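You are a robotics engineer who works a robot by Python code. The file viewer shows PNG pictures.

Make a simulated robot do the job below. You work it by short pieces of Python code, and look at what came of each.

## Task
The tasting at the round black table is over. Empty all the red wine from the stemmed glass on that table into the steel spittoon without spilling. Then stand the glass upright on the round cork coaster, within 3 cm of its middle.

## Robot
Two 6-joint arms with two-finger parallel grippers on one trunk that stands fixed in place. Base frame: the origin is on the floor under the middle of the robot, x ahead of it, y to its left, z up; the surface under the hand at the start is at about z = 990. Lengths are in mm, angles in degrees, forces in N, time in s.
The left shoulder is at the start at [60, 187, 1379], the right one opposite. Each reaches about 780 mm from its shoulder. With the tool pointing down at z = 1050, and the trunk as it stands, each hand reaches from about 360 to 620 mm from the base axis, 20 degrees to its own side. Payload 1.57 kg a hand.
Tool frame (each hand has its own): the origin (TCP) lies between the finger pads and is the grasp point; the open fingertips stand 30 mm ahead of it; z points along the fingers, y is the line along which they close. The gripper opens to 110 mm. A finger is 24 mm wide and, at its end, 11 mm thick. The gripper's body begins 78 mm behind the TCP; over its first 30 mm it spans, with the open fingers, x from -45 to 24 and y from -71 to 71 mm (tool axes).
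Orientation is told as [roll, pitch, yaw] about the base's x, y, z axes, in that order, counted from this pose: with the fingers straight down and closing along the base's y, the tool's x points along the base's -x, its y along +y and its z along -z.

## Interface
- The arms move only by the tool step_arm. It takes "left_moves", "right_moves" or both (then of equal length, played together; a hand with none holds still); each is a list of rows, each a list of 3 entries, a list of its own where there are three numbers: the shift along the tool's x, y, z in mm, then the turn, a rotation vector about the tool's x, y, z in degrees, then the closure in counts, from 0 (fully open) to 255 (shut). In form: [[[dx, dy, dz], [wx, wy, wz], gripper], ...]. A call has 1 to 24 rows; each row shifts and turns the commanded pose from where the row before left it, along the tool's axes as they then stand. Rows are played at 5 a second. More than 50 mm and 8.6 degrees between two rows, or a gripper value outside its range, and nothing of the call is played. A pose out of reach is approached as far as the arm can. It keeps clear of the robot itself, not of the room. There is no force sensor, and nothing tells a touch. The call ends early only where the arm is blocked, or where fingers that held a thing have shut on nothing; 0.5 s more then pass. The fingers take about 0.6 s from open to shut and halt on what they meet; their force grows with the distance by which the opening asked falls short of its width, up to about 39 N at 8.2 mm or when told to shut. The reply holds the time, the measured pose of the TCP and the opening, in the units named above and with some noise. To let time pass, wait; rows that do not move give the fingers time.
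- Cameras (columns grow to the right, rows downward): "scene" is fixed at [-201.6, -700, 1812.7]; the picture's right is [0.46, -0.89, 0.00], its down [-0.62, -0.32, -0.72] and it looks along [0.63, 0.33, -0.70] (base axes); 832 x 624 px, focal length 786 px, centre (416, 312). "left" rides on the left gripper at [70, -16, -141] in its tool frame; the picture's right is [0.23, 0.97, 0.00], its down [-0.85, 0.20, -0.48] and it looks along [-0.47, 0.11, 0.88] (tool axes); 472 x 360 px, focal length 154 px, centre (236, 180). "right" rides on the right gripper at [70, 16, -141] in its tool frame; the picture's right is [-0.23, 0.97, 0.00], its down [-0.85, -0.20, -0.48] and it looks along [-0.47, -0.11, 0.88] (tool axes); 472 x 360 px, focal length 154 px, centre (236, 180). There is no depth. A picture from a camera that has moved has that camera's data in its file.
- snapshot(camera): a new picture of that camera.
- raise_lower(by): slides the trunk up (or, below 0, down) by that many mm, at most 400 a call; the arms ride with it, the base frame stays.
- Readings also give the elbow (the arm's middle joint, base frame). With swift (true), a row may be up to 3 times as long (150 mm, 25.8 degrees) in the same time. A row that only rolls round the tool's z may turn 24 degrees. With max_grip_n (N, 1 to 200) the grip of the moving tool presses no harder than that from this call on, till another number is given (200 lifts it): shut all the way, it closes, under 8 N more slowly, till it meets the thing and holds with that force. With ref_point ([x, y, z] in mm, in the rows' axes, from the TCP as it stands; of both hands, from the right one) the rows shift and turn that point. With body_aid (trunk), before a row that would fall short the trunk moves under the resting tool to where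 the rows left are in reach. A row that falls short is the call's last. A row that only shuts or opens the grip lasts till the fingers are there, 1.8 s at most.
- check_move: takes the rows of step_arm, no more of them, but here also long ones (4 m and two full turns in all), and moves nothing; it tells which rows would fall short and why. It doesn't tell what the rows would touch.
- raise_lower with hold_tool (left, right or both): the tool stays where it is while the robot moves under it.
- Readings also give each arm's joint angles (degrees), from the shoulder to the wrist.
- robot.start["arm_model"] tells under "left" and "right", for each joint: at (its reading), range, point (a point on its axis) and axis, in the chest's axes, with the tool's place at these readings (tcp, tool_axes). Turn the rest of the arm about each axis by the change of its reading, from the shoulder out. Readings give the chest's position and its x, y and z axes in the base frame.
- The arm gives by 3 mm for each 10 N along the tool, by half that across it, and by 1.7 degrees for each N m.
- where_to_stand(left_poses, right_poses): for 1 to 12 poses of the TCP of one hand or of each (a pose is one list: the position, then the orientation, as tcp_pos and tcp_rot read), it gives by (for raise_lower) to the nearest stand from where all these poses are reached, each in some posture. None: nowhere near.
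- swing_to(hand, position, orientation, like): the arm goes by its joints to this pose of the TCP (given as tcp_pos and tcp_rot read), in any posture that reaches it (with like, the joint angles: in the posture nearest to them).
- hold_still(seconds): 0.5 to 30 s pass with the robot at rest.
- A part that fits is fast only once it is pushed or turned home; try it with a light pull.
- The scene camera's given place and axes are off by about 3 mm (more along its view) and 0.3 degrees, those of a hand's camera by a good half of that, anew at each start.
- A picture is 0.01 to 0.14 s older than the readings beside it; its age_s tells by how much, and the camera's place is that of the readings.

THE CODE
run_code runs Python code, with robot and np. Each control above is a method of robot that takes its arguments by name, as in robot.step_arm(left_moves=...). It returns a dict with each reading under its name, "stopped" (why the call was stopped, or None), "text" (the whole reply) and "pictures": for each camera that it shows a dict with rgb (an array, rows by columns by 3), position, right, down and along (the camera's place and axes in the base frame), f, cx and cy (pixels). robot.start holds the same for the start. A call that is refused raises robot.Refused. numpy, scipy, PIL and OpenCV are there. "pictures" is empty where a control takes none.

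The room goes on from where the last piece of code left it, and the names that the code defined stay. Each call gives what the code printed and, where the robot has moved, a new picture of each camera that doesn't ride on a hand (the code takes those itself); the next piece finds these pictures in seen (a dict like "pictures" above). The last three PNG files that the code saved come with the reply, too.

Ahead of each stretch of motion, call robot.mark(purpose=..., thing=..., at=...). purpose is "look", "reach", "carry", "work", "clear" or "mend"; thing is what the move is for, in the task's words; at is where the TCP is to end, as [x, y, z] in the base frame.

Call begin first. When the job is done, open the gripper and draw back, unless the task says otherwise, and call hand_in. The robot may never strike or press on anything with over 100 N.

Request:
begin()

```text
The code runs in /workdir/runs/start0.
t: 0.0
left_tcp_pos: [404.8, -41.7, 1391.0]
left_tcp_rot: [0.1, 0.2, -0.1]
left_finger_gap: 110.0
left_joint angles: [-33.5, 27.0, 0.0, 67.1, 0.0, 85.8, 33.5]
left_elbow: [191.0, 98.6, 1619.7]
right_tcp_pos: [337.6, -396.7, 1451.5]
right_tcp_rot: [0.1, 0.1, 0.0]
right_finger_gap: 110.0
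right_joint angles: [37.0, 12.7, 0.0, 74.7, 0.0, 92.6, -37.0]
right_elbow: [134.9, -246.9, 1649.8]
trunk travel left (down, up): [-907.0, 83.0]
chest position: [0.1, -1.5, 1378.8]
chest axes: [[1.0, 0.0, -0.0009], [0.0, 1.0, 0.0012], [0.0009, -0.0012, 1.0]]
at 0 s; pictures: scene
```

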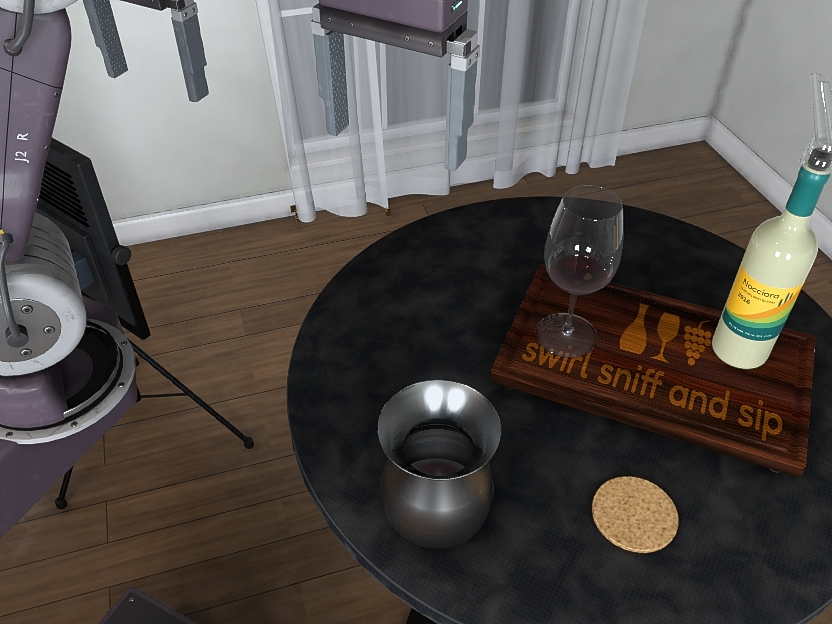

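```python
from PIL import Image
import json
print(robot.start.keys())
print(json.dumps(robot.start['arm_model'],default=lambda o: o.tolist()))
P={}
for c in ['scene','left','right']:
    r=robot.snapshot(camera=c)
    p=r['pictures'][c]; P[c]=p
    print(c,{k:v for k,v in p.items() if k!='rgb'})
    im=Image.fromarray(p['rgb']); im=im.resize((im.width*2,im.height*2),Image.LANCZOS); im.save(f'{c}0.png')
```

```text
dict_keys(['stopped', 'text', 't', 'left_tcp_pos', 'left_tcp_rot', 'left_finger_gap', 'left_joint angles', 'left_elbow', 'right_tcp_pos', 'right_tcp_rot', 'right_finger_gap', 'right_joint angles', 'right_elbow', 'trunk travel left (down, up)', 'chest position', 'chest axes', 'pictures', 'arm_model'])
{"left": {"at": [-33.54, 27.0, 0.0, 67.15, 0.01, 85.85, 33.54], "range": [[-129.0, 129.0], [-18.0, 155.0], [0.0, 0.0], [2.0, 147.0], [-164.0, 164.0], [-55.0, 115.0], [-172.0, 172.0]], "point": [[58.9, 188.9, -99.8], [58.8, 189.0, 0.2], [91.1, 167.6, 76.6], [191.5, 101.2, 239.8], [260.3, 55.6, 267.4], [402.4, -38.6, 255.3], [402.5, -38.7, 185.3]], "axis": [[-0.0009, 0.0012, 1.0], [0.5525, 0.8335, -0.0005], [0.0, 0.0, 0.0], [0.5525, 0.8335, -0.0005], [-0.8314, 0.5511, 0.0709], [0.5524, 0.8336, -0.0006], [-0.0009, 0.0014, 1.0]], "slides": [false, false, false, false, false, false, false], "tcp": [402.6, -38.9, 12.3], "tool_axes": [[-1.0, -0.0001, -0.0009], [-0.0001, 1.0, -0.0014], [0.0009, -0.0014, -1.0]]}, "right": {"at": [36.97, 12.68, 0.0, 74.71, -0.01, 92.62, -36.98], "range": [[-129.0, 129.0], [-18.0, 155.0], [0.0, 0.0], [2.0, 147.0], [-164.0, 164.0], [-55.0, 115.0], [-172.0, 172.0]], "point": [[58.9, -185.8, -99.4], [58.8, -185.7, 0.6], [73.7, -196.9, 84.3], [134.7, -242.7, 272.1], [197.6, -290.1, 309.3], [334.0, -392.7, 317.3], [334.0, -392.8, 247.3]], "axis":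 [[0.0009, -0.0012, -1.0], [0.6014, 0.7989, -0.0004], [0.0, 0.0, 0.0], [0.6014, 0.7989, -0.0004], [0.798, -0.6008, 0.047], [0.6014, 0.7989, -0.0005], [0.0008, -0.0012, -1.0]], "slides": [false, false, false, false, false, false, false], "tcp": [334.2, -393.0, 74.3], "tool_axes": [[-1.0, -0.0001, -0.0008], [0.0, 1.0, -0.0012], [0.0008, -0.0012, -1.0]]}}
scene {'position': array([-201.6, -700. , 1812.7]), 'right': array([ 0.4632, -0.8863,  0.    ]), 'down': array([-0.6185, -0.3233, -0.7162]), 'along': array([ 0.6347,  0.3317, -0.6979]), 'f': 785.9, 'cx': 416.0, 'cy': 312.0, 'age_s': 0.025}
left {'position': array([ 336. ,  -58.7, 1531.5]), 'right': array([-0.2276,  0.9737,  0.0016]), 'down': array([0.8556, 0.1993, 0.4777]), 'along': array([ 0.4649,  0.1101, -0.8785]), 'f': 154.1, 'cx': 236.0, 'cy': 180.0, 'age_s': 0.04}
right {'position': array([ 265.5, -381.4, 1591.9]), 'right': array([0.2278, 0.9737, 0.0019]), 'down': array([ 0.856 , -0.2012,  0.4762]), 'along': array([ 0.464 , -0.1069, -0.8794]), 'f': 154.1, 'cx': 236.0, 'cy': 180.0, 'age_s': 0.018}
at 0 s; pictures: scene0.png, left0.png, right0.png
```

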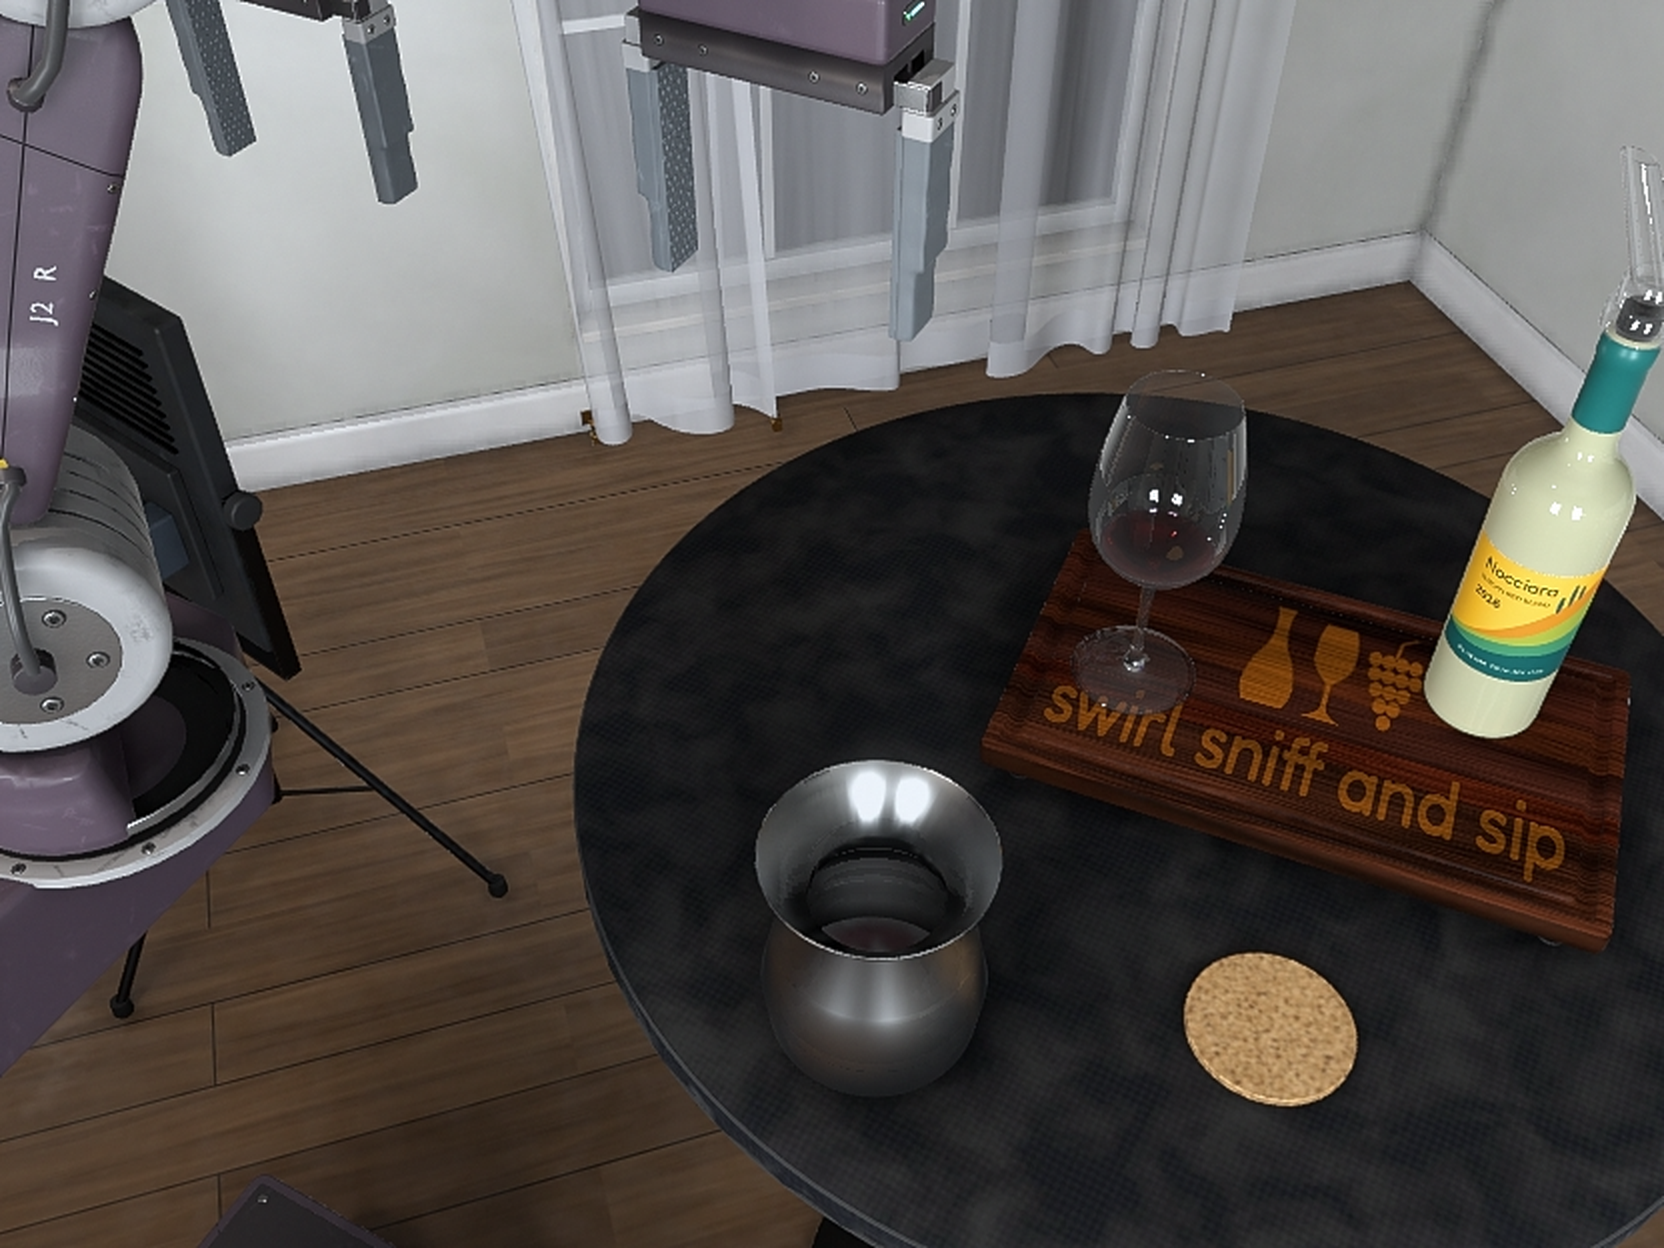

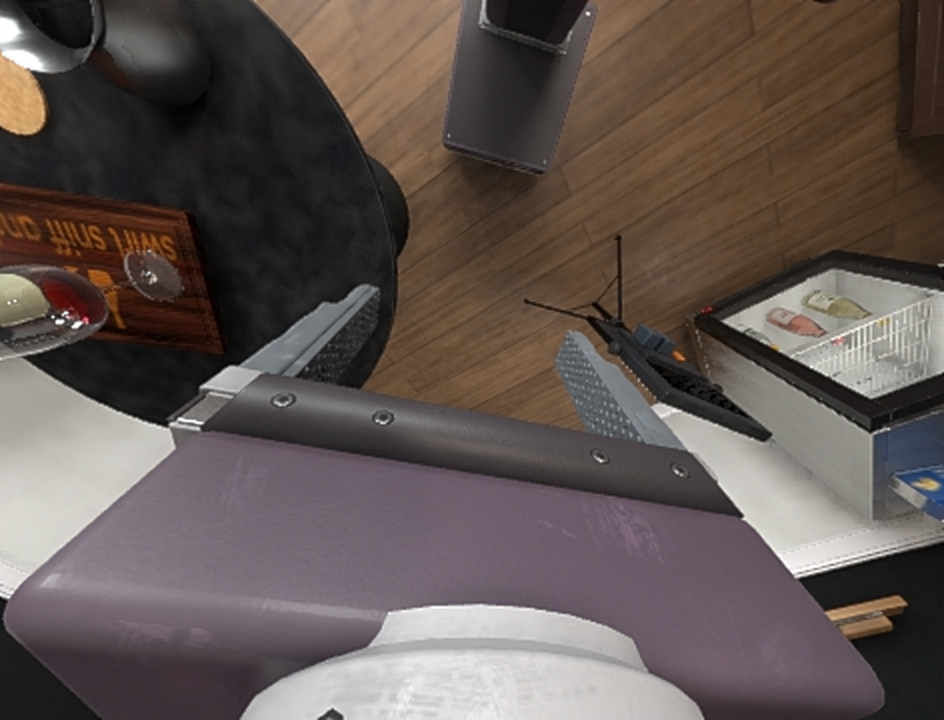

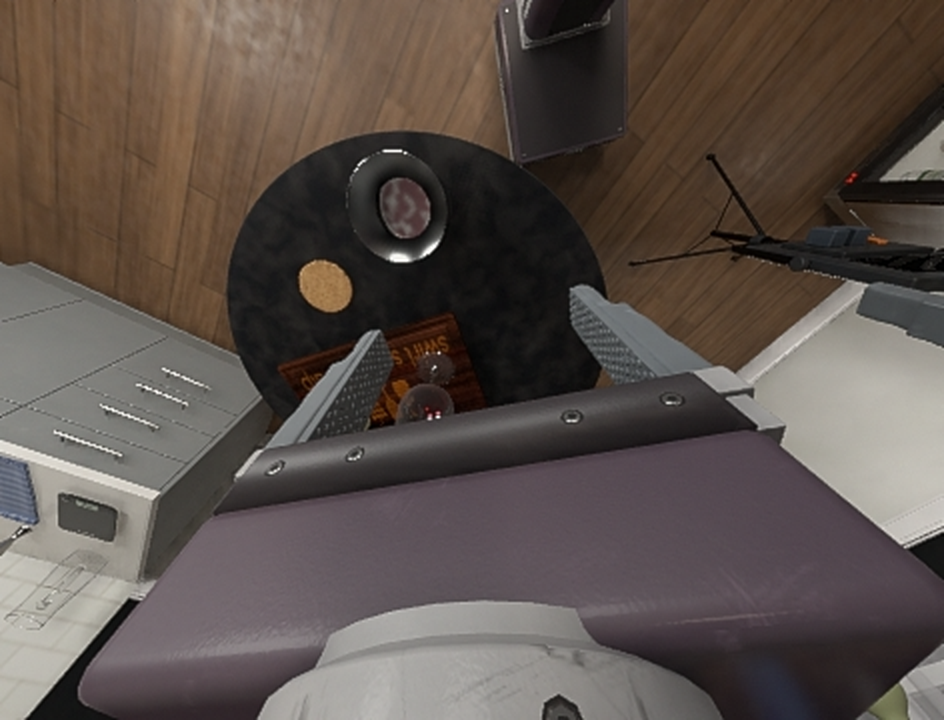

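```python
from PIL import ImageDraw
def ray(p,u,v):
    d=np.array(p['along'])+np.array(p['right'])*(u-p['cx'])/p['f']+np.array(p['down'])*(v-p['cy'])/p['f']
    return np.array(p['position'],float),d/np.linalg.norm(d)
def atz(p,u,v,z):
    o,d=ray(p,u,v); return o+d*(z-o[2])/d[2]
def proj(p,X):
    X=np.asarray(X,float)-np.array(p['position'])
    z=X@np.array(p['along'])
    return np.stack([p['cx']+p['f']*(X@np.array(p['right']))/z,p['cy']+p['f']*(X@np.array(p['down']))/z],-1)
def tri(obs):
    A=np.zeros((3,3));b=np.zeros(3)
    for p,u,v in obs:
        o,d=ray(p,u,v);M=np.eye(3)-np.outer(d,d);A+=M;b+=M@o
    X=np.linalg.solve(A,b)
    return X,[np.round(proj(p,X)-[u,v],1) for p,u,v in obs]
def crop(p,box,s,name,gamma=1.0,curves=None,grid=10):
    rgb=p['rgb']
    a=(255*(rgb/255.0)**gamma).astype(np.uint8)
    im=Image.fromarray(a).crop(box); im=im.resize((im.width*s,im.height*s),Image.BICUBIC)
    d=ImageDraw.Draw(im)
    if grid:
        for u in range((box[0]//grid+1)*grid,box[2],grid):
            d.line([((u-box[0])*s,0),((u-box[0])*s,8)],fill=(255,255,0)); d.text(((u-box[0])*s+2,8),str(u),fill=(255,255,0))
        for v in range((box[1]//grid+1)*grid,box[3],grid):
            d.line([(0,(v-box[1])*s),(8,(v-box[1])*s)],fill=(255,255,0)); d.text((10,(v-box[1])*s-4),str(v),fill=(255,255,0))
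    if curves:
        for c in curves:
            uv=proj(p,c)
            for q in uv:
                x=(q[0]-box[0])*s;y=(q[1]-box[1])*s
                d.ellipse([x-1,y-1,x+1,y+1],fill=(0,255,0))
    im.save(name)
# average multiple snapshots to cut down grain
def avg(c,n=6):
    L=[robot.snapshot(camera=c)['pictures'][c] for i in range(n)]
    p=dict(L[0]); p['rgb']=np.mean([l['rgb'].astype(float) for l in L],0).astype(np.uint8)
    for k in ['position','right','down','along']: p[k]=np.mean([l[k] for l in L],0)
    return p
P={c:avg(c) for c in ['scene','left','right']}
crop(P['scene'],(510,170,660,380),6,'a.png',0.65)
crop(P['left'],(0,0,130,200),6,'b.png',0.7)
crop(P['right'],(130,60,260,220),7,'c.png',0.7)
```

```text
at 0 s; pictures: a.png, b.png, c.png
```

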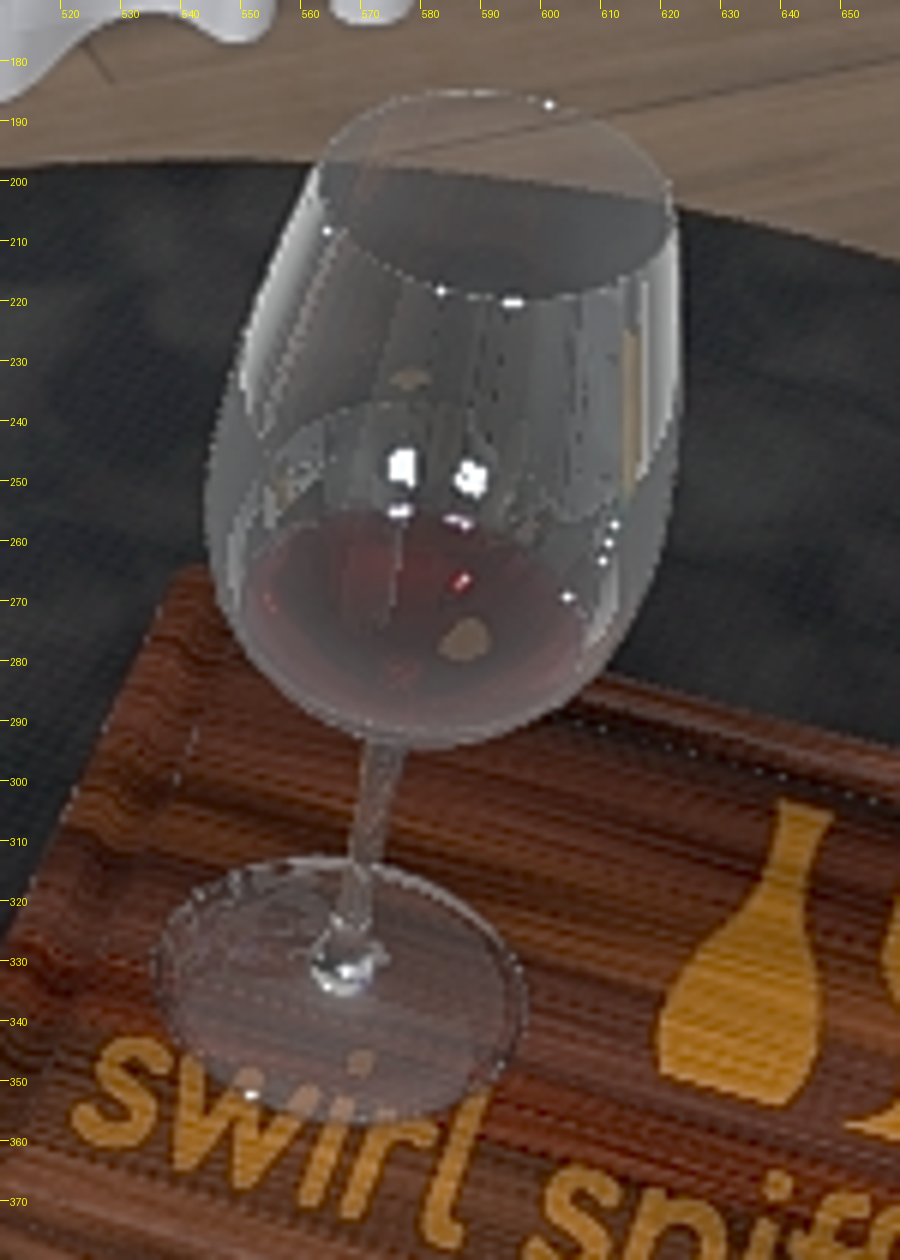

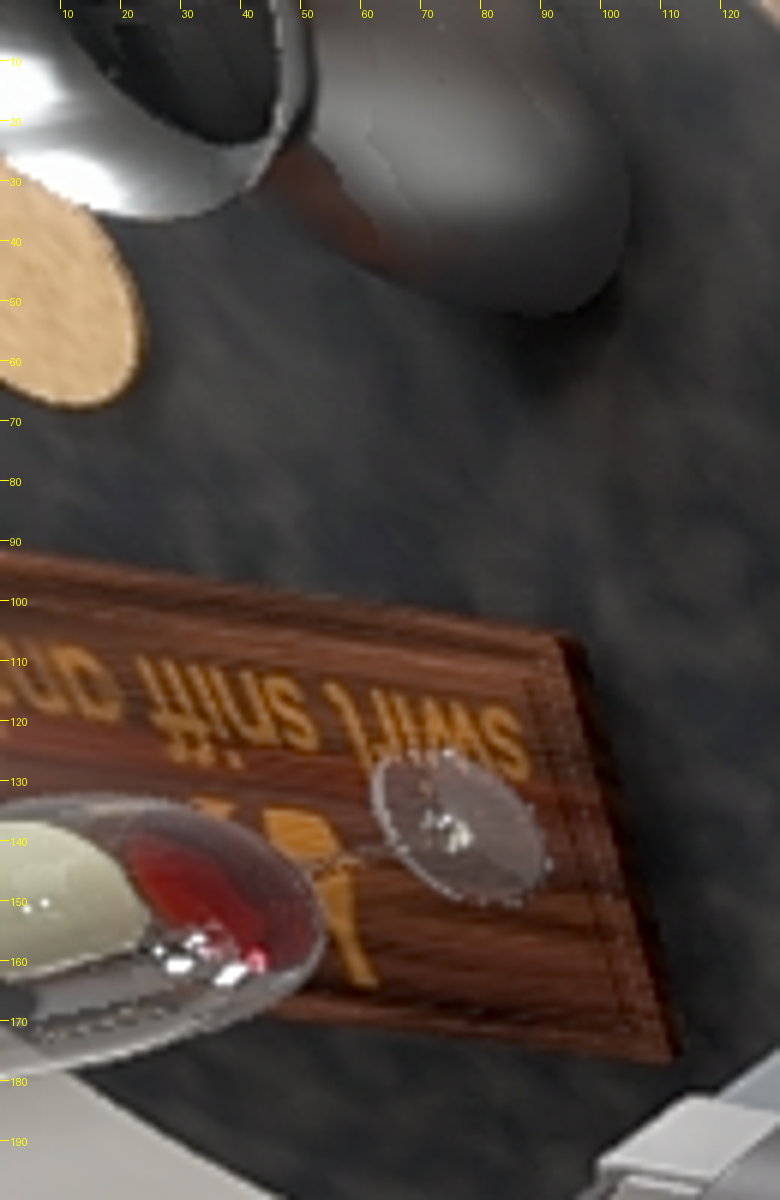

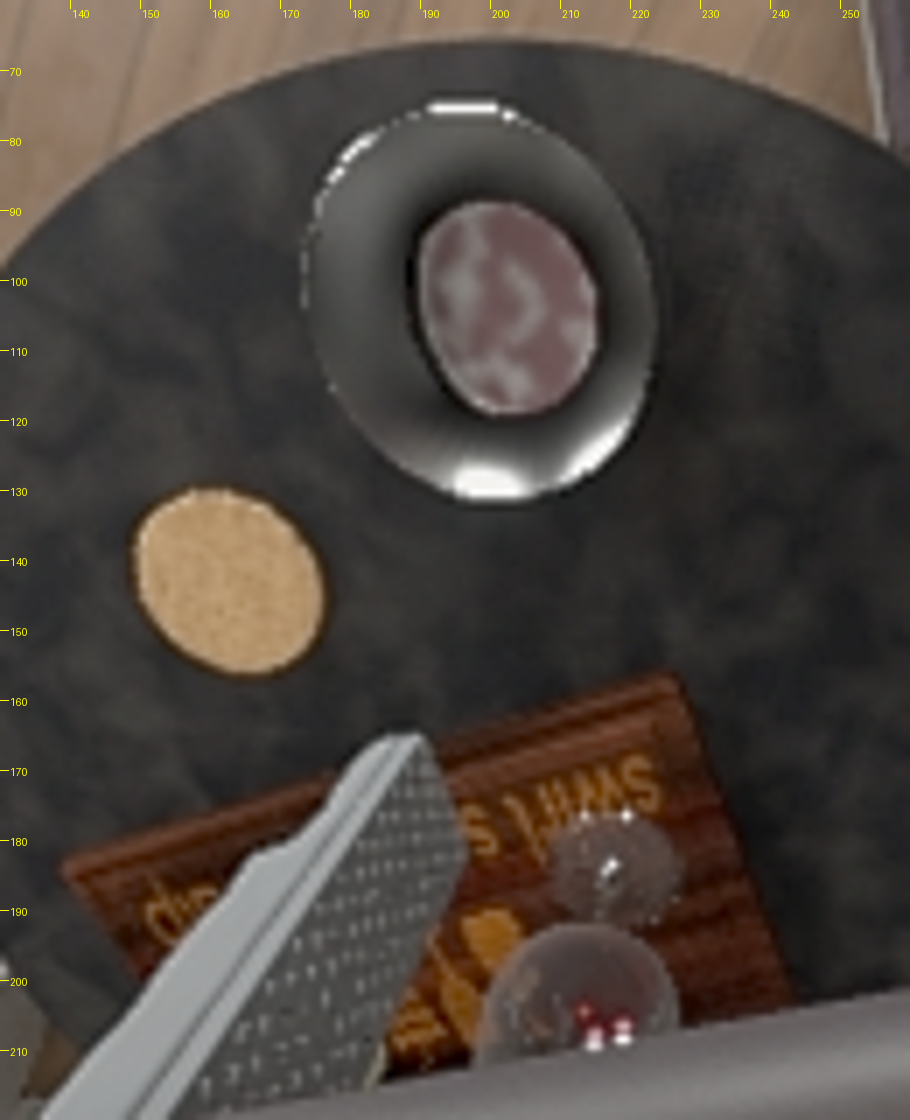

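```python
S,L,R=P['scene'],P['left'],P['right']
print('foot',tri([(S,566.5,335),(L,76.7,137.8),(R,218.2,184.2)]))
print('coaster',tri([(S,635.5,513.5),(R,162.8,143)]))
print('tray corner',tri([(S,492,372),(L,96,106),(R,226.5,156.5)]))
print('spit rim',tri([(S,439.5,429.5),(R,198.5,103)]))
crop(P['scene'],(360,365,520,560),6,'a.png',0.65)
crop(P['scene'],(570,455,700,570),7,'b.png',0.8)
crop(P['scene'],(660,50,832,490),3,'c.png',0.8,grid=20)
```

```text
foot (array([ 567.74594328, -531.30877588, 1027.20343156]), [array([-1.7,  0.2]), array([ 0.6, -0.1]), array([-0.7,  0.5])])
coaster (array([ 357.78110075, -696.96461054,  994.39296861]), [array([-2.1,  1.2]), array([-0.4,  0.6])])
tray corner (array([ 459.61660032, -464.49929181, 1018.33249953]), [array([-3.1,  2.6]), array([-1. ,  0.8]), array([-0.2,  0.4])])
spit rim (array([ 260.01419786, -482.74998459, 1140.58708942]), [array([-3.5,  0.9]), array([-0.8,  1.2])])
at 0 s; pictures: a.png, b.png, c.png
```

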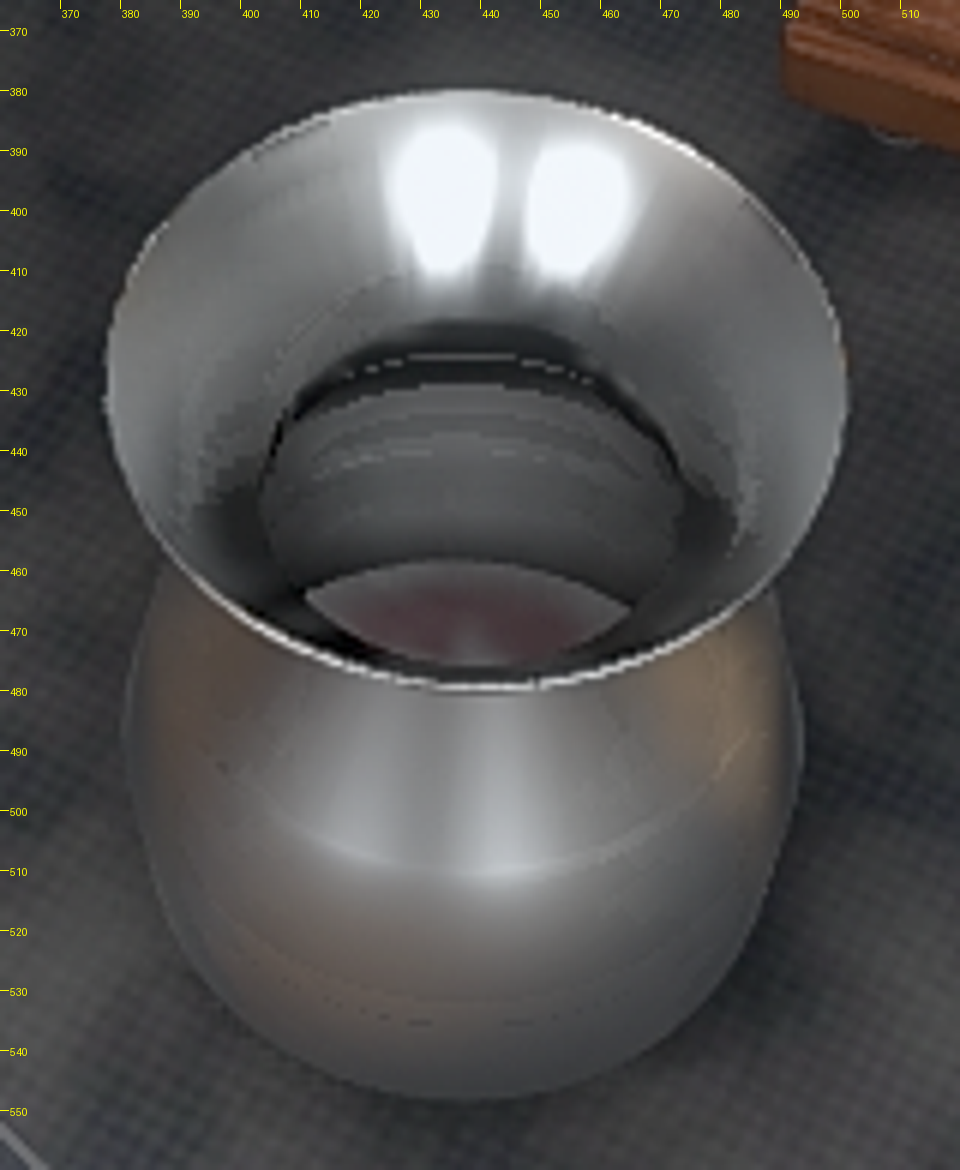

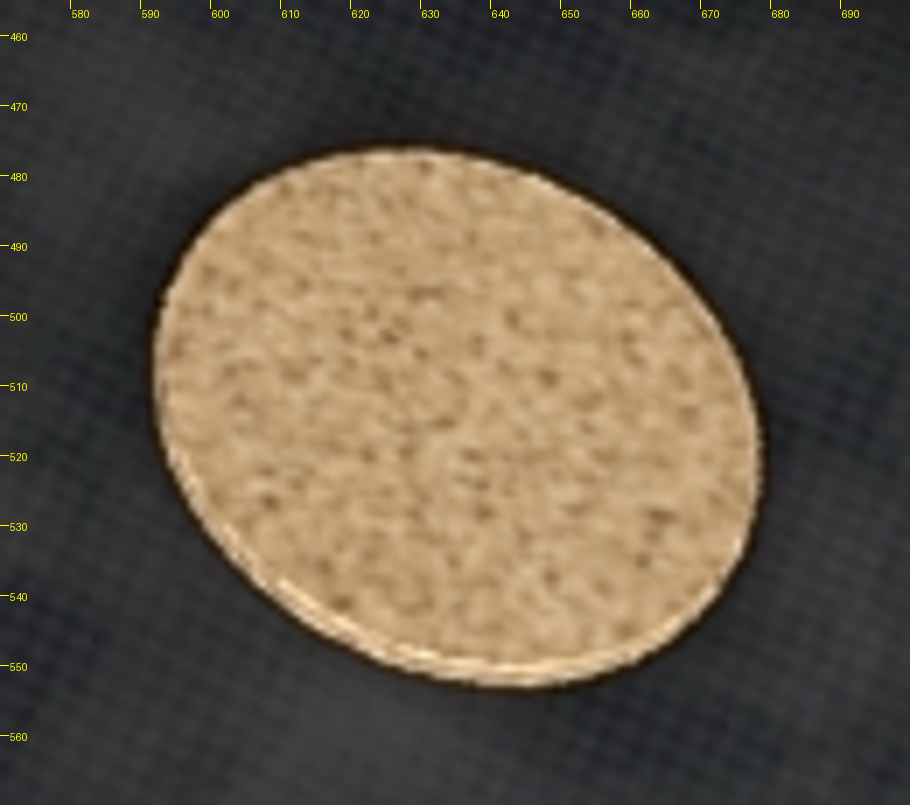

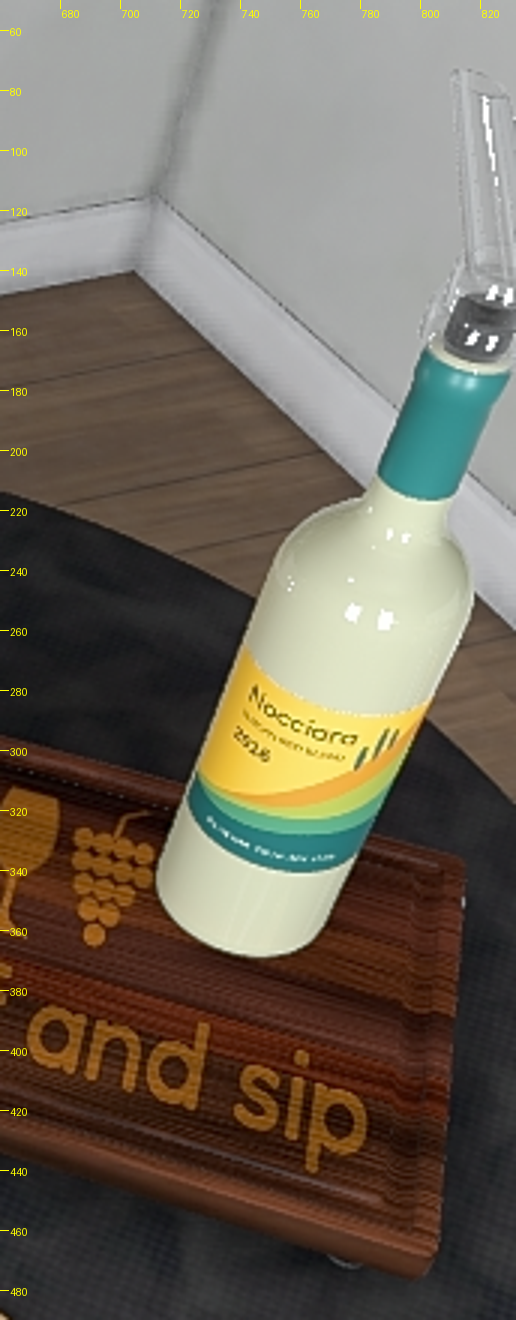

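```python
from scipy.optimize import least_squares
from scipy.spatial.transform import Rotation as Rot
def pts(o,s,l): return np.array(l,float)/s+np.array(o)
obs={
'foot':[('scene',pts((510,170),6,[(330,857),(240,875),(180,920),(152,975),(170,1035),(250,1097),(360,1123),(450,1105),(510,1058),(528,1000),(500,935),(420,878)])),
        ('left',pts((0,0),6,[(420,748),(385,762),(373,800),(390,850),(440,893),(490,905),(530,895),(550,862),(535,812),(495,772),(455,752)])),
        ('right',pts((130,60),7,[(551,865),(585,815),(627,814),(670,840),(684,880),(665,920)]))],
'rim':[('scene',pts((510,170),6,[(470,91),(400,100),(340,135),(317,180),(330,230),(380,268),(441,291),(513,301),(600,291),(650,260),(673,210),(650,160),(600,123),(549,103)]))],
'spit':[('scene',pts((360,365),6,[(460,90),(330,115),(220,175),(140,260),(105,380),(130,500),(200,590),(330,662),(480,690),(620,668),(740,605),(820,510),(848,400),(815,280),(730,180),(620,117)])),
        ('right',pts((130,60),7,[(460,102),(400,118),(345,160),(310,230),(303,290),(331,387),(400,465),(485,502),(560,490),(625,440),(657,340),(645,250),(600,175),(510,113)])),
        ('left',pts((0,0),6,[(60,200),(130,220),(200,215),(260,180),(282,130),(283,50)]))],
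'coaster':[('scene',pts((570,455),7,[(410,147),(300,167),(210,225),(160,310),(155,380),(180,460),(240,545),(330,615),(420,653),(520,664),(620,645),(700,595),(750,520),(763,450),(735,350),(660,255),(540,178)])),
        ('right',pts((130,60),7,[(210,487),(160,505),(134,560),(150,620),(200,663),(250,676),(300,655),(327,595),(310,540),(265,500)])),
        ('left',pts((0,0),6,[(0,375),(40,400),(80,407),(125,385),(143,330),(125,265),(90,220)]))],
}
crop(P['scene'],(270,180,832,624),2,'a.png',0.6,grid=20)
crop(P['left'],(80,0,220,220),5,'b.png',0.7)
crop(P['right'],(100,55,320,220),5,'c.png',0.7)
```

```text
at 0 s; pictures: a.png, b.png, c.png
```

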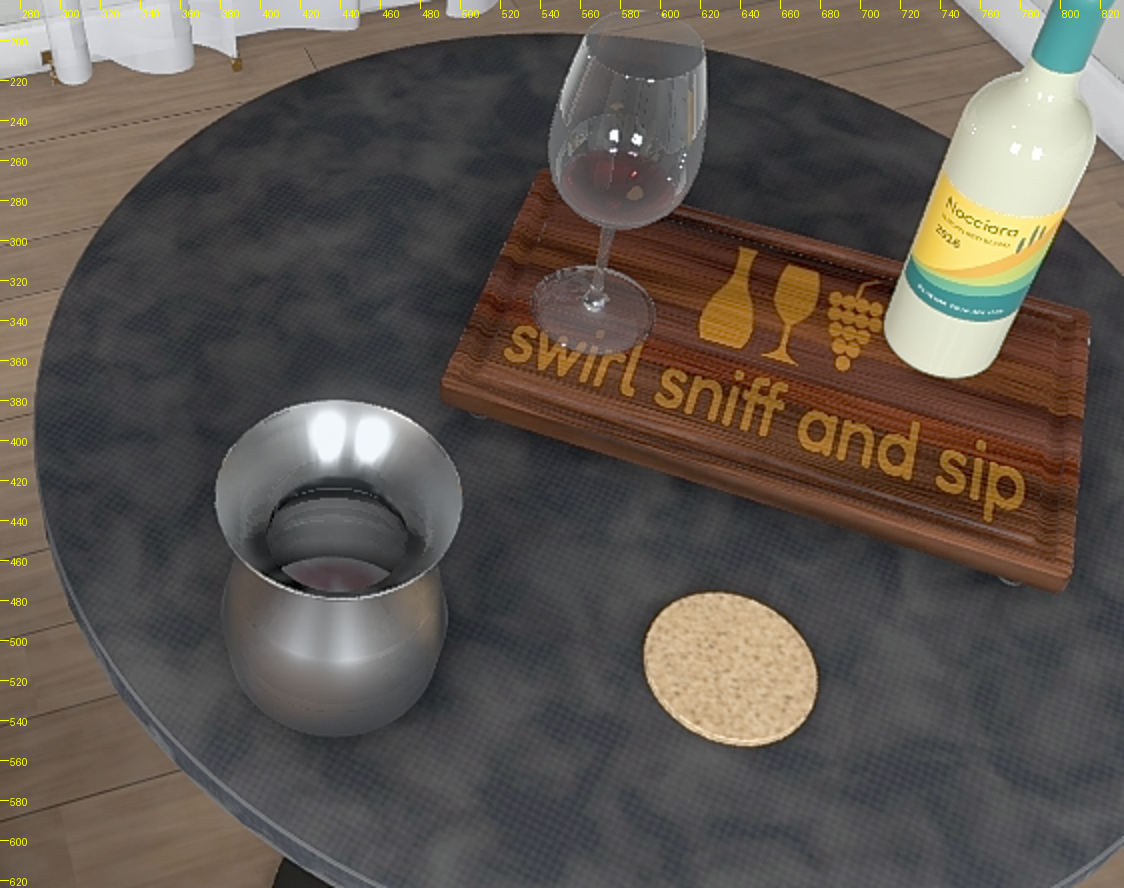

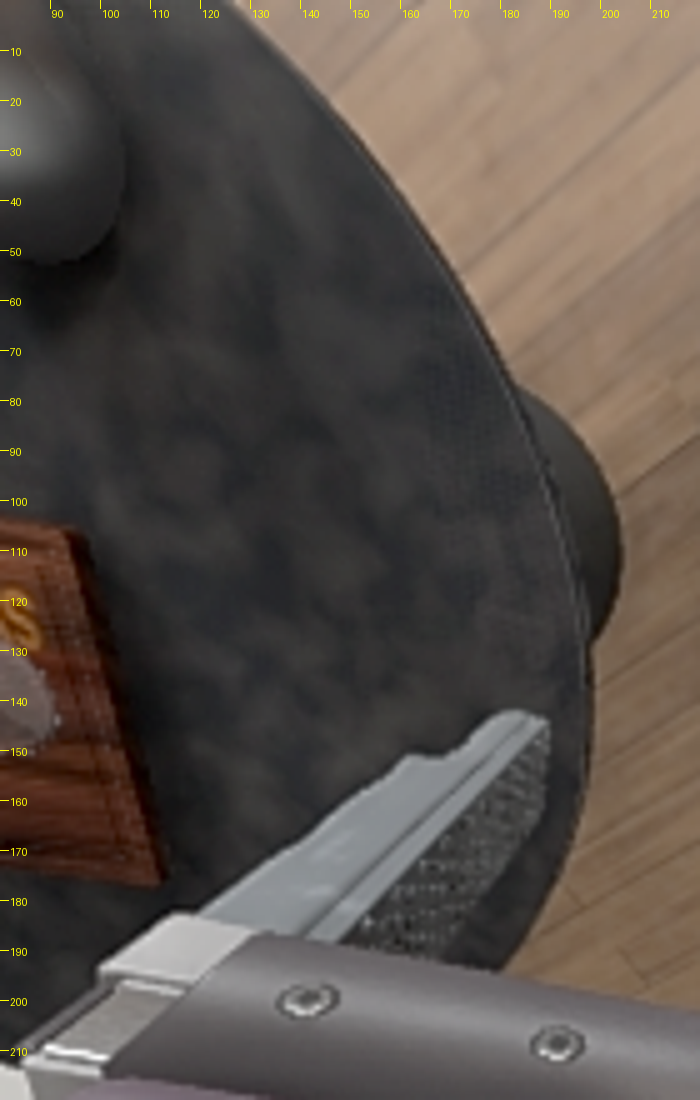

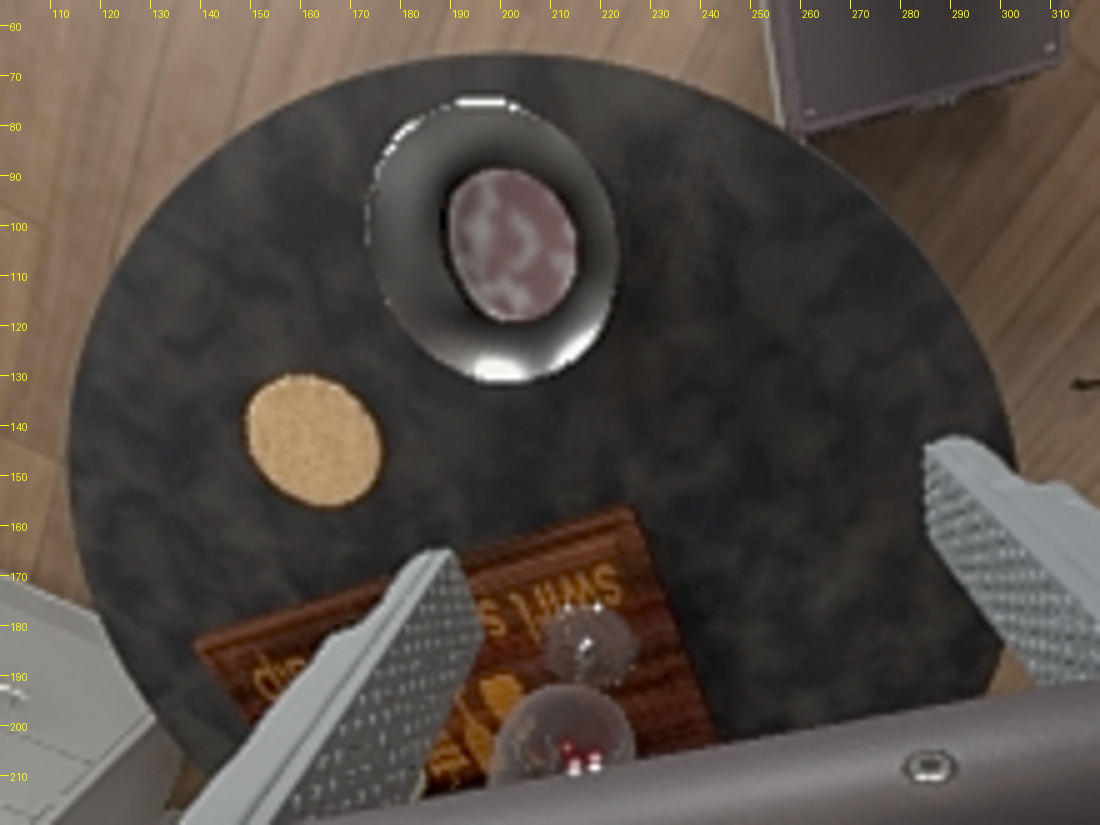

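```python
obs['table']=[('scene',pts((270,180),2,[(560,33),(430,43),(300,78),(200,130),(110,210),(55,310),(36,420),(52,540),(110,660),(220,780),(360,878),(760,58),(900,113),(1100,253)])),
 ('left',pts((80,0),5,[(330,110),(440,265),(510,400),(555,520),(583,640),(583,780),(555,890)])),
 ('right',pts((100,55),5,[(520,53),(400,64),(300,100),(200,167),(120,262),(75,385),(70,500),(100,615),(160,725),(660,77),(800,140),(900,228),(980,350)]))]
def pert(p,x):
    q=dict(p); Rm=Rot.from_rotvec(np.radians(x[3:6])).as_matrix()
    q['position']=np.array(p['position'])+x[:3]
    for k in ['right','down','along']: q[k]=Rm@np.array(p[k])
    return q
def circ(c,r,n=720):
    t=np.linspace(0,2*np.pi,n,endpoint=False); return np.array(c)+r*np.stack([np.cos(t),np.sin(t),0*t],1)
def cres(p,uv,c,r):
    out=[]
    for u,v in uv:
        X=atz(p,u,v,c[2]); d=X-np.array(c); n=d/np.linalg.norm(d); Y=np.array(c)+n*r
        t=np.cross([0,0,1],n); a=proj(p,Y); b=proj(p,Y+t)-a; b/=np.linalg.norm(b)
        out.append((u-a[0])*b[1]-(v-a[1])*b[0])
    return np.array(out)
def unpack(x):
    cams={c:pert(P[c],x[i*6:i*6+6]) for i,c in enumerate(['scene','left','right'])}
    y=x[18:]
    C={'foot':(y[0:3],y[3]),'rim':([y[0],y[1],y[4]],y[5]),'spit':(y[6:9],y[9]),'coaster':(y[10:13],y[13]),'table':(y[14:17],y[17])}
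    return cams,C
def res(x):
    cams,C=unpack(x); r=[]
    for k,l in obs.items():
        for c,uv in l: r+=list(cres(cams[c],uv,*C[k])/(1.2 if k=='table' else 0.5))
    r+=list(x[:18]/np.array([3,3,3,.3,.3,.3]+[2,2,2,.2,.2,.2]*2))
    return np.array(r)
x0=np.r_[np.zeros(18),568,-531,1027,42,1230,35,260,-483,1140,65,358,-697,995,50,480,-570,990,350]
sol=least_squares(res,x0); cams,C=unpack(sol.x)
print(np.round(sol.x[:18],2)); 
cov=np.linalg.inv(sol.jac.T@sol.jac); sd=np.sqrt(np.diag(cov))
for k in C: print(k,np.round(C[k][0],1),round(C[k][1],1))
print(np.round(sd[18:],1), np.sqrt(np.mean(sol.fun**2)))
```

```text
[ 0.45  2.52  2.43  0.09  0.1  -0.23 -0.81  0.85  0.3  -0.1  -0.03 -0.
  0.61 -1.97 -1.37 -0.13 -0.1   0.13]
foot [ 570.1 -532.9 1028.3] 42.7
rim [ 570.1 -532.9 1254.6] 34.9
spit [ 265.  -482.5 1142.8] 65.8
coaster [ 360.4 -696.1  997.6] 49.8
table [ 554.1 -560.6  988.9] 405.4
[2.9 2.1 3.8 0.3 2.7 0.3 1.7 1.7 2.7 0.3 2.2 2.4 3.9 0.3 3.5 2.5 4.3 2.5] 0.8054491447921489
at 0 s; pictures: none, as the robot has not moved
```

```python
Sc=cams['scene']; G=np.array([570.1,-532.9])
sil=pts((510,170),6,[(317,175),(290,230),(260,295),(235,365),(215,430),(204,500),(207,560),(228,625),(270,685),(330,727),(400,748),(440,750),(500,738),(560,710),(620,655),(660,570),(678,480),(684,380),(683,290),(678,220)])
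silL=pts((0,0),6,[(0,808),(60,797),(130,795),(200,808),(260,840),(310,885),(328,925),(315,975),(270,1012),(200,1040),(100,1065),(0,1078)])
for z in range(1100,1260,8):
    print(z, round(min(np.linalg.norm(atz(Sc,u,v,z)[:2]-G) for u,v in sil[:11]),1),round(min(np.linalg.norm(atz(Sc,u,v,z)[:2]-G) for u,v in sil[10:]),1), round(min(np.linalg.norm(atz(cams['left'],u,v,z)[:2]-G) for u,v in silL),1))
def near_axis(p,u,v,G):
    o,d=ray(p,u,v); t=((G-o[:2])@d[:2])/(d[:2]@d[:2]); X=o+t*d; return round(X[2],1), round(np.linalg.norm(X[:2]-G),1)
for uv in pts((510,170),6,[(367,742),(357,790),(347,850),(338,910),(405,750),(390,800),(380,860),(372,920)]): print('stem',near_axis(Sc,*uv,G))
w=pts((510,170),6,[(245,590),(280,535),(350,510),(450,520),(530,555),(582,630)])
s=least_squares(lambda x:cres(Sc,w,[*G,x[0]],x[1]),[1140,35]); print('wine',s.x,s.fun)
# bottle
b=pts((660,50),3,[(157,880),(175,925),(215,950),(260,957),(305,940),(325,915)])
s=least_squares(lambda x:cres(Sc,b,[x[0],x[1],1028],x[2]),[650,-750,37]); print('bottle',s.x); B=s.x[:2]
print(near_axis(Sc,818,76,B),near_axis(Sc,815,172,B))
for uv in [(492,370),(541,265),(815,337),(805,466)]: print('tray',atz(Sc,*uv,1026))
# spittoon neck
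n=pts((130,60),7,[(500,200),(440,220),(420,280),(440,365),(500,413),(560,398),(597,320),(565,235)])
for z in [1080,1090,1100,1110]:
    s=least_squares(lambda x:cres(cams['right'],n,[x[0],x[1],z],x[2]),[265,-483,37]); print('neck',z,s.x)
n=pts((360,365),6,[(262,500),(280,435),(340,378),(460,355),(590,378),(660,440),(682,500)])
s=least_squares(lambda x:cres(Sc,n,[265,-482.5,x[0]],x[1]),[1100,37]); print('neck',s.x,s.fun)
```

```text
1100 6.2 6.2 14.5
1108 4.4 4.4 6.4
1116 12.6 12.6 8.6
1124 21.3 21.3 17.6
1132 30.1 30.2 27.0
1140 37.4 37.8 35.5
1148 41.9 43.3 43.1
1156 45.2 46.4 45.1
1164 47.4 48.8 46.8
1172 47.5 48.4 47.2
1180 47.8 50.0 46.7
1188 47.1 48.2 46.6
1196 46.1 47.8 49.5
1204 44.9 48.4 52.1
1212 44.3 45.2 46.8
1220 42.1 44.3 45.1
1228 41.2 43.6 45.9
1236 38.3 40.6 39.6
1244 37.0 40.3 38.1
1252 34.5 36.8 42.0
stem (np.float64(1105.0), np.float64(4.4))
stem (np.float64(1090.3), np.float64(4.7))
stem (np.float64(1071.7), np.float64(4.4))
stem (np.float64(1052.7), np.float64(3.9))
stem (np.float64(1104.6), np.float64(4.0))
stem (np.float64(1089.1), np.float64(2.9))
stem (np.float64(1070.5), np.float64(3.2))
stem (np.float64(1051.5), np.float64(4.0))
wine [1142.48904162   36.13782493] [ 0.22007022 -0.5529538  -0.39777854  0.48098893  0.31621191 -0.03918066]
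bottle [ 652.07926795 -751.38874661   36.36298437]
(np.float64(1423.3), np.float64(31.2)) (np.float64(1316.5), np.float64(1.7))
tray [ 463.97640912 -465.7595654  1026.        ]
tray [ 695.04339774 -447.27397114 1026.        ]
tray [ 725.65149945 -840.51450522 1026.        ]
tray [ 494.76524201 -859.20057773 1026.        ]
neck 1080 [ 264.51255522 -485.41508648   39.497454  ]
neck 1090 [ 264.54383579 -483.4162233    38.72379075]
neck 1100 [ 264.57511649 -481.41735999   37.95012759]
neck 1110 [ 264.60639727 -479.41849663   37.17646441]
neck [1099.52946957   39.3607823 ] [ 0.57836783 -0.6175998  -0.67914278  1.1887786  -0.19145919 -0.35954369
  0.1358436 ]
at 0 s; pictures: none, as the robot has not moved
```

```python
R0=np.diag([-1.,1,-1]); Z=np.array([0,0,1.])
def rpy2R(r): return Rot.from_euler('xyz',r,degrees=True).as_matrix()@R0
def R2rpy(Rm): return Rot.from_matrix(Rm@R0.T).as_euler('xyz',degrees=True)
def hd(psi): return np.array([np.cos(np.radians(psi)),np.sin(np.radians(psi)),0])
PIT=20
def toolR(psi,th=0,pit=None):
    pit=PIT if pit is None else pit
    h=hd(psi); c,s=np.cos(np.radians(pit)),np.sin(np.radians(pit))
    z=c*h-s*Z; x=s*h+c*Z; y=np.cross(z,x)
    return Rot.from_rotvec(h*np.radians(th)).as_matrix()@np.stack([x,y,z],1)
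AM=robot.start['arm_model']['right']
def fk(q,chest):
    T=np.eye(4); ptsj=[]
    for i in range(7):
        p=np.array(AM['point'][i]); ptsj.append(T[:3,:3]@p+T[:3,3]+chest)
        if i==2: continue
        a=np.array(AM['axis'][i]); a=a/np.linalg.norm(a)
        Rm=Rot.from_rotvec(a*np.radians(q[i]-AM['at'][i])).as_matrix()
        D=np.eye(4); D[:3,:3]=Rm; D[:3,3]=p-Rm@p; T=T@D
    return T[:3,:3]@np.array(AM['tcp'])+T[:3,3]+chest, T[:3,:3]@np.array(AM['tool_axes']).T, np.array(ptsj)
idx=[0,1,3,4,5,6]; rng=np.array(AM['range'])[idx]
def ik(p,Rm,q0,chest):
    def f(x):
        q=np.zeros(7); q[idx]=x; pp,RR,_=fk(q,chest)
        return np.r_[pp-p,200*Rot.from_matrix(RR@Rm.T).as_rotvec()]
    s=least_squares(f,np.clip(np.array(q0)[idx],rng[:,0]+.01,rng[:,1]-.01),bounds=(rng[:,0],rng[:,1]))
    q=np.zeros(7); q[idx]=s.x; return q,np.linalg.norm(s.fun)
SP=np.array([265,-482.5,1142.8]); CO=np.array([360.4,-696.1,996.5]); GZ=1082.
def pourpose(psi,th,back,up,Lg=1254.6-GZ):
    e=hd(psi-90); t=np.radians(th)
    lip=SP-back*e+up*Z
    return lip-(Lg*np.sin(t)+35*np.cos(t))*e-(Lg*np.cos(t)-35*np.sin(t))*Z, toolR(psi,th)
print(toolR(-90,90))
keys=[('pre',np.r_[G,GZ]-120*toolR(-70)[:,2],toolR(-70)),('grasp',np.r_[G,GZ],toolR(-70)),('lift',np.r_[G,GZ+40],toolR(-70))]
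for th,up in [(60,60),(80,38),(100,22),(130,18)]: keys.append((f'p{th}',*pourpose(-105,th,10,up)))
keys+=[('above',CO+[0,0,120],toolR(-115)),('place',CO+[0,0,56],toolR(-115)),('back',CO+[0,0,56]-120*toolR(-115)[:,2],toolR(-115))]
for dz in [0,-80,-120,-160]:
    ch=np.array([1.5,-2.5,1378+dz]); q=np.array([20,70,0,70,100,60,60.]); print('dz',dz)
    best=None
    for sg in [1,-1]:
        for s7 in [1,-1]:
            qq,e=ik(keys[0][1],keys[0][2],[20,70,0,70,100*sg,60,60*s7],ch)
            if e<1 and qq[5]>0: q=qq
    for n,p,Rm in keys:
        q,e=ik(p,Rm,q,ch); J=fk(q,ch)[2]
        print(f'{n:6s}',np.round(p),np.round(q),round(e,1),'elbow',np.round(J[3]),'wrist',np.round(J[5]))
print(robot.where_to_stand(right_poses=[[*map(float,p),*map(float,R2rpy(Rm))] for n,p,Rm in keys])['text'])
```

```text
[[-9.39692621e-01 -2.22044605e-16  3.42020143e-01]
 [-3.42020143e-01 -1.23259516e-32 -9.39692621e-01]
 [ 2.08653677e-16 -1.00000000e+00 -7.59437276e-17]]
dz 0
pre    [ 532. -427. 1123.] [   3.   72.    0.   89. -106.   64.  -19.] 0.0 elbow [ 342. -205. 1434.] wrist [ 453. -212. 1206.]
grasp  [ 570. -533. 1082.] [  17.   87.    0.   60. -111.   54.  -32.] 0.0 elbow [ 335. -271. 1358.] wrist [ 492. -318. 1165.]
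lift   [ 570. -533. 1122.] [  17.   79.    0.   68. -111.   54.  -32.] 0.0 elbow [ 335. -271. 1398.] wrist [ 492. -318. 1205.]
p60    [ 436. -528. 1147.] [  15.   74.    0.   91. -105.   76.   47.] 0.0 elbow [ 334. -264. 1423.] wrist [ 425. -289. 1188.]
p80    [ 445. -531. 1185.] [  15.   72.    0.   93. -109.   82.   67.] 0.0 elbow [ 332. -263. 1434.] wrist [ 425. -289. 1200.]
p100   [ 433. -528. 1229.] [  15.   69.    0.   99. -110.   89.   87.] 0.0 elbow [ 328. -262. 1453.] wrist [ 413. -286. 1215.]
p130   [ 381. -513. 1299.] [  15.   61.    0.  112. -107.  101.  121.] 0.0 elbow [ 316. -259. 1490.] wrist [ 378. -276. 1245.]
above  [ 360. -696. 1116.] [ 37.  92.   0.  39. -82.  68. -53.] 0.0 elbow [ 287. -360. 1337.] wrist [ 457. -489. 1200.]
place  [ 360. -696. 1052.] [ 37. 109.   0.  14. -80.  67. -60.] 8.5 elbow [ 265. -345. 1252.] wrist [ 446. -484. 1141.]
back   [ 408. -594. 1094.] [ 24. 112.   0.   2. -71.  85. -67.] 7.1 elbow [ 292. -291. 1242.] wrist [ 514. -391. 1173.]
dz -80
pre    [ 532. -427. 1123.] [   3.   58.    0.   98. -103.   62.  -25.] 0.0 elbow [ 320. -204. 1421.] wrist [ 453. -212. 1206.]
grasp  [ 570. -533. 1082.] [  17.   72.    0.   74. -110.   53.  -34.] 0.0 elbow [ 331. -269. 1354.] wrist [ 492. -318. 1165.]
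lift   [ 570. -533. 1122.] [  17.   66.    0.   78. -108.   52.  -37.] 0.0 elbow [ 323. -267. 1387.] wrist [ 492. -318. 1205.]
p60    [ 436. -528. 1147.] [  15.   60.    0.  101. -104.   75.   42.] 0.0 elbow [ 314. -258. 1414.] wrist [ 425. -289. 1188.]
p80    [ 445. -531. 1185.] [  15.   58.    0.  102. -108.   80.   61.] 0.0 elbow [ 310. -257. 1424.] wrist [ 425. -289. 1200.]
p100   [ 433. -528. 1229.] [  15.   54.    0.  107. -110.   87.   81.] 0.0 elbow [ 302. -255. 1440.] wrist [ 413. -286. 1215.]
p130   [ 381. -513. 1299.] [  15.   45.    0.  118. -109.   98.  112.] 0.0 elbow [ 278. -248. 1476.] wrist [ 378. -276. 1245.]
above  [ 360. -696. 1116.] [ 37.  76.   0.  55. -82.  68. -53.] 0.0 elbow [ 287. -360. 1337.] wrist [ 457. -489. 1200.]
place  [ 360. -696. 1052.] [ 37.  88.   0.  43. -82.  68. -53.] 0.0 elbow [ 289. -361. 1276.] wrist [ 457. -489. 1136.]
back   [ 408. -594. 1094.] [ 24.  77.   0.  58. -75.  77. -46.] 0.0 elbow [ 321. -305. 1331.] wrist [ 505. -387. 1177.]
dz -120
pre    [ 532. -427. 1123.] [   3.   51.    0.  100. -101.   61.  -30.] 0.0 elbow [ 304. -203. 1411.] wrist [ 453. -212. 1206.]
grasp  [ 570. -533. 1082.] [  17.   66.    0.   78. -108.   52.  -37.] 0.0 elbow [ 323. -267. 1347.] wrist [ 492. -318. 1165.]
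lift   [ 570. -533. 1122.] [  17.   59.    0.   80. -105.   51.  -42.] 0.0 elbow [ 312. -264. 1375.] wrist [ 492. -318. 1205.]
p60    [ 436. -528. 1147.] [  15.   53.    0.  104. -103.   74.   38.] 0.0 elbow [ 299. -254. 1405.] wrist [ 425. -289. 1188.]
p80    [ 445. -531. 1185.] [  15.   51.    0.  104. -107.   79.   57.] 0.0 elbow [ 294. -252. 1414.] wrist [ 425. -289. 1200.]
p100   [ 433. -528. 1229.] [  15.   47.    0.  109. -110.   85.   76.] 0.0 elbow [ 283. -250. 1430.] wrist [ 413. -286. 1215.]
p130   [ 381. -513. 1299.] [  15.   38.    0.  119. -110.   96.  106.] 0.0 elbow [ 255. -242. 1464.] wrist [ 378. -276. 1245.]
above  [ 360. -696. 1116.] [ 37.  69.   0.  59. -81.  68. -56.] 0.0 elbow [ 283. -357. 1328.] wrist [ 457. -489. 1200.]
place  [ 360. -696. 1052.] [ 37.  80.   0.  52. -82.  68. -52.] 0.0 elbow [ 289. -362. 1276.] wrist [ 457. -489. 1136.]
back   [ 408. -594. 1094.] [ 24.  70.   0.  63. -74.  77. -49.] 0.0 elbow [ 316. -302. 1324.] wrist [ 505. -387. 1177.]
dz -160
pre    [ 532. -427. 1123.] [  3.  45.   0. 101. -98.  60. -36.] 0.0 elbow [ 286. -202. 1396.] wrist [ 453. -212. 1206.]
grasp  [ 570. -533. 1082.] [  17.   59.    0.   80. -105.   51.  -42.] 0.0 elbow [ 312. -264. 1335.] wrist [ 492. -318. 1165.]
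lift   [ 570. -533. 1122.] [  17.   54.    0.   81. -102.   50.  -47.] 0.0 elbow [ 300. -260. 1360.] wrist [ 492. -318. 1205.]
p60    [ 436. -528. 1147.] [  15.   46.    0.  105. -101.   73.   33.] 0.0 elbow [ 281. -249. 1393.] wrist [ 425. -289. 1188.]
p80    [ 445. -531. 1185.] [  15.   44.    0.  106. -106.   77.   52.] 0.0 elbow [ 275. -247. 1400.] wrist [ 425. -289. 1200.]
p100   [ 433. -528. 1229.] [  15.   40.    0.  109. -109.   83.   71.] 0.0 elbow [ 263. -244. 1415.] wrist [ 413. -286. 1215.]
p130   [ 381. -513. 1299.] [  15.   31.    0.  119. -110.   93.  100.] 0.0 elbow [ 230. -235. 1446.] wrist [ 378. -276. 1245.]
above  [ 360. -696. 1116.] [ 37.  64.   0.  60. -79.  69. -60.] 0.0 elbow [ 277. -352. 1314.] wrist [ 457. -489. 1200.]
place  [ 360. -696. 1052.] [ 37.  73.   0.  57. -81.  68. -54.] 0.0 elbow [ 286. -359. 1270.] wrist [ 457. -489. 1136.]
back   [ 408. -594. 1094.] [ 24.  65.   0.  65. -74.  78. -52.] 0.0 elbow [ 309. -299. 1312.] wrist [ 505. -387. 1177.]
by: -200.0
at 0 s; pictures: scene
```

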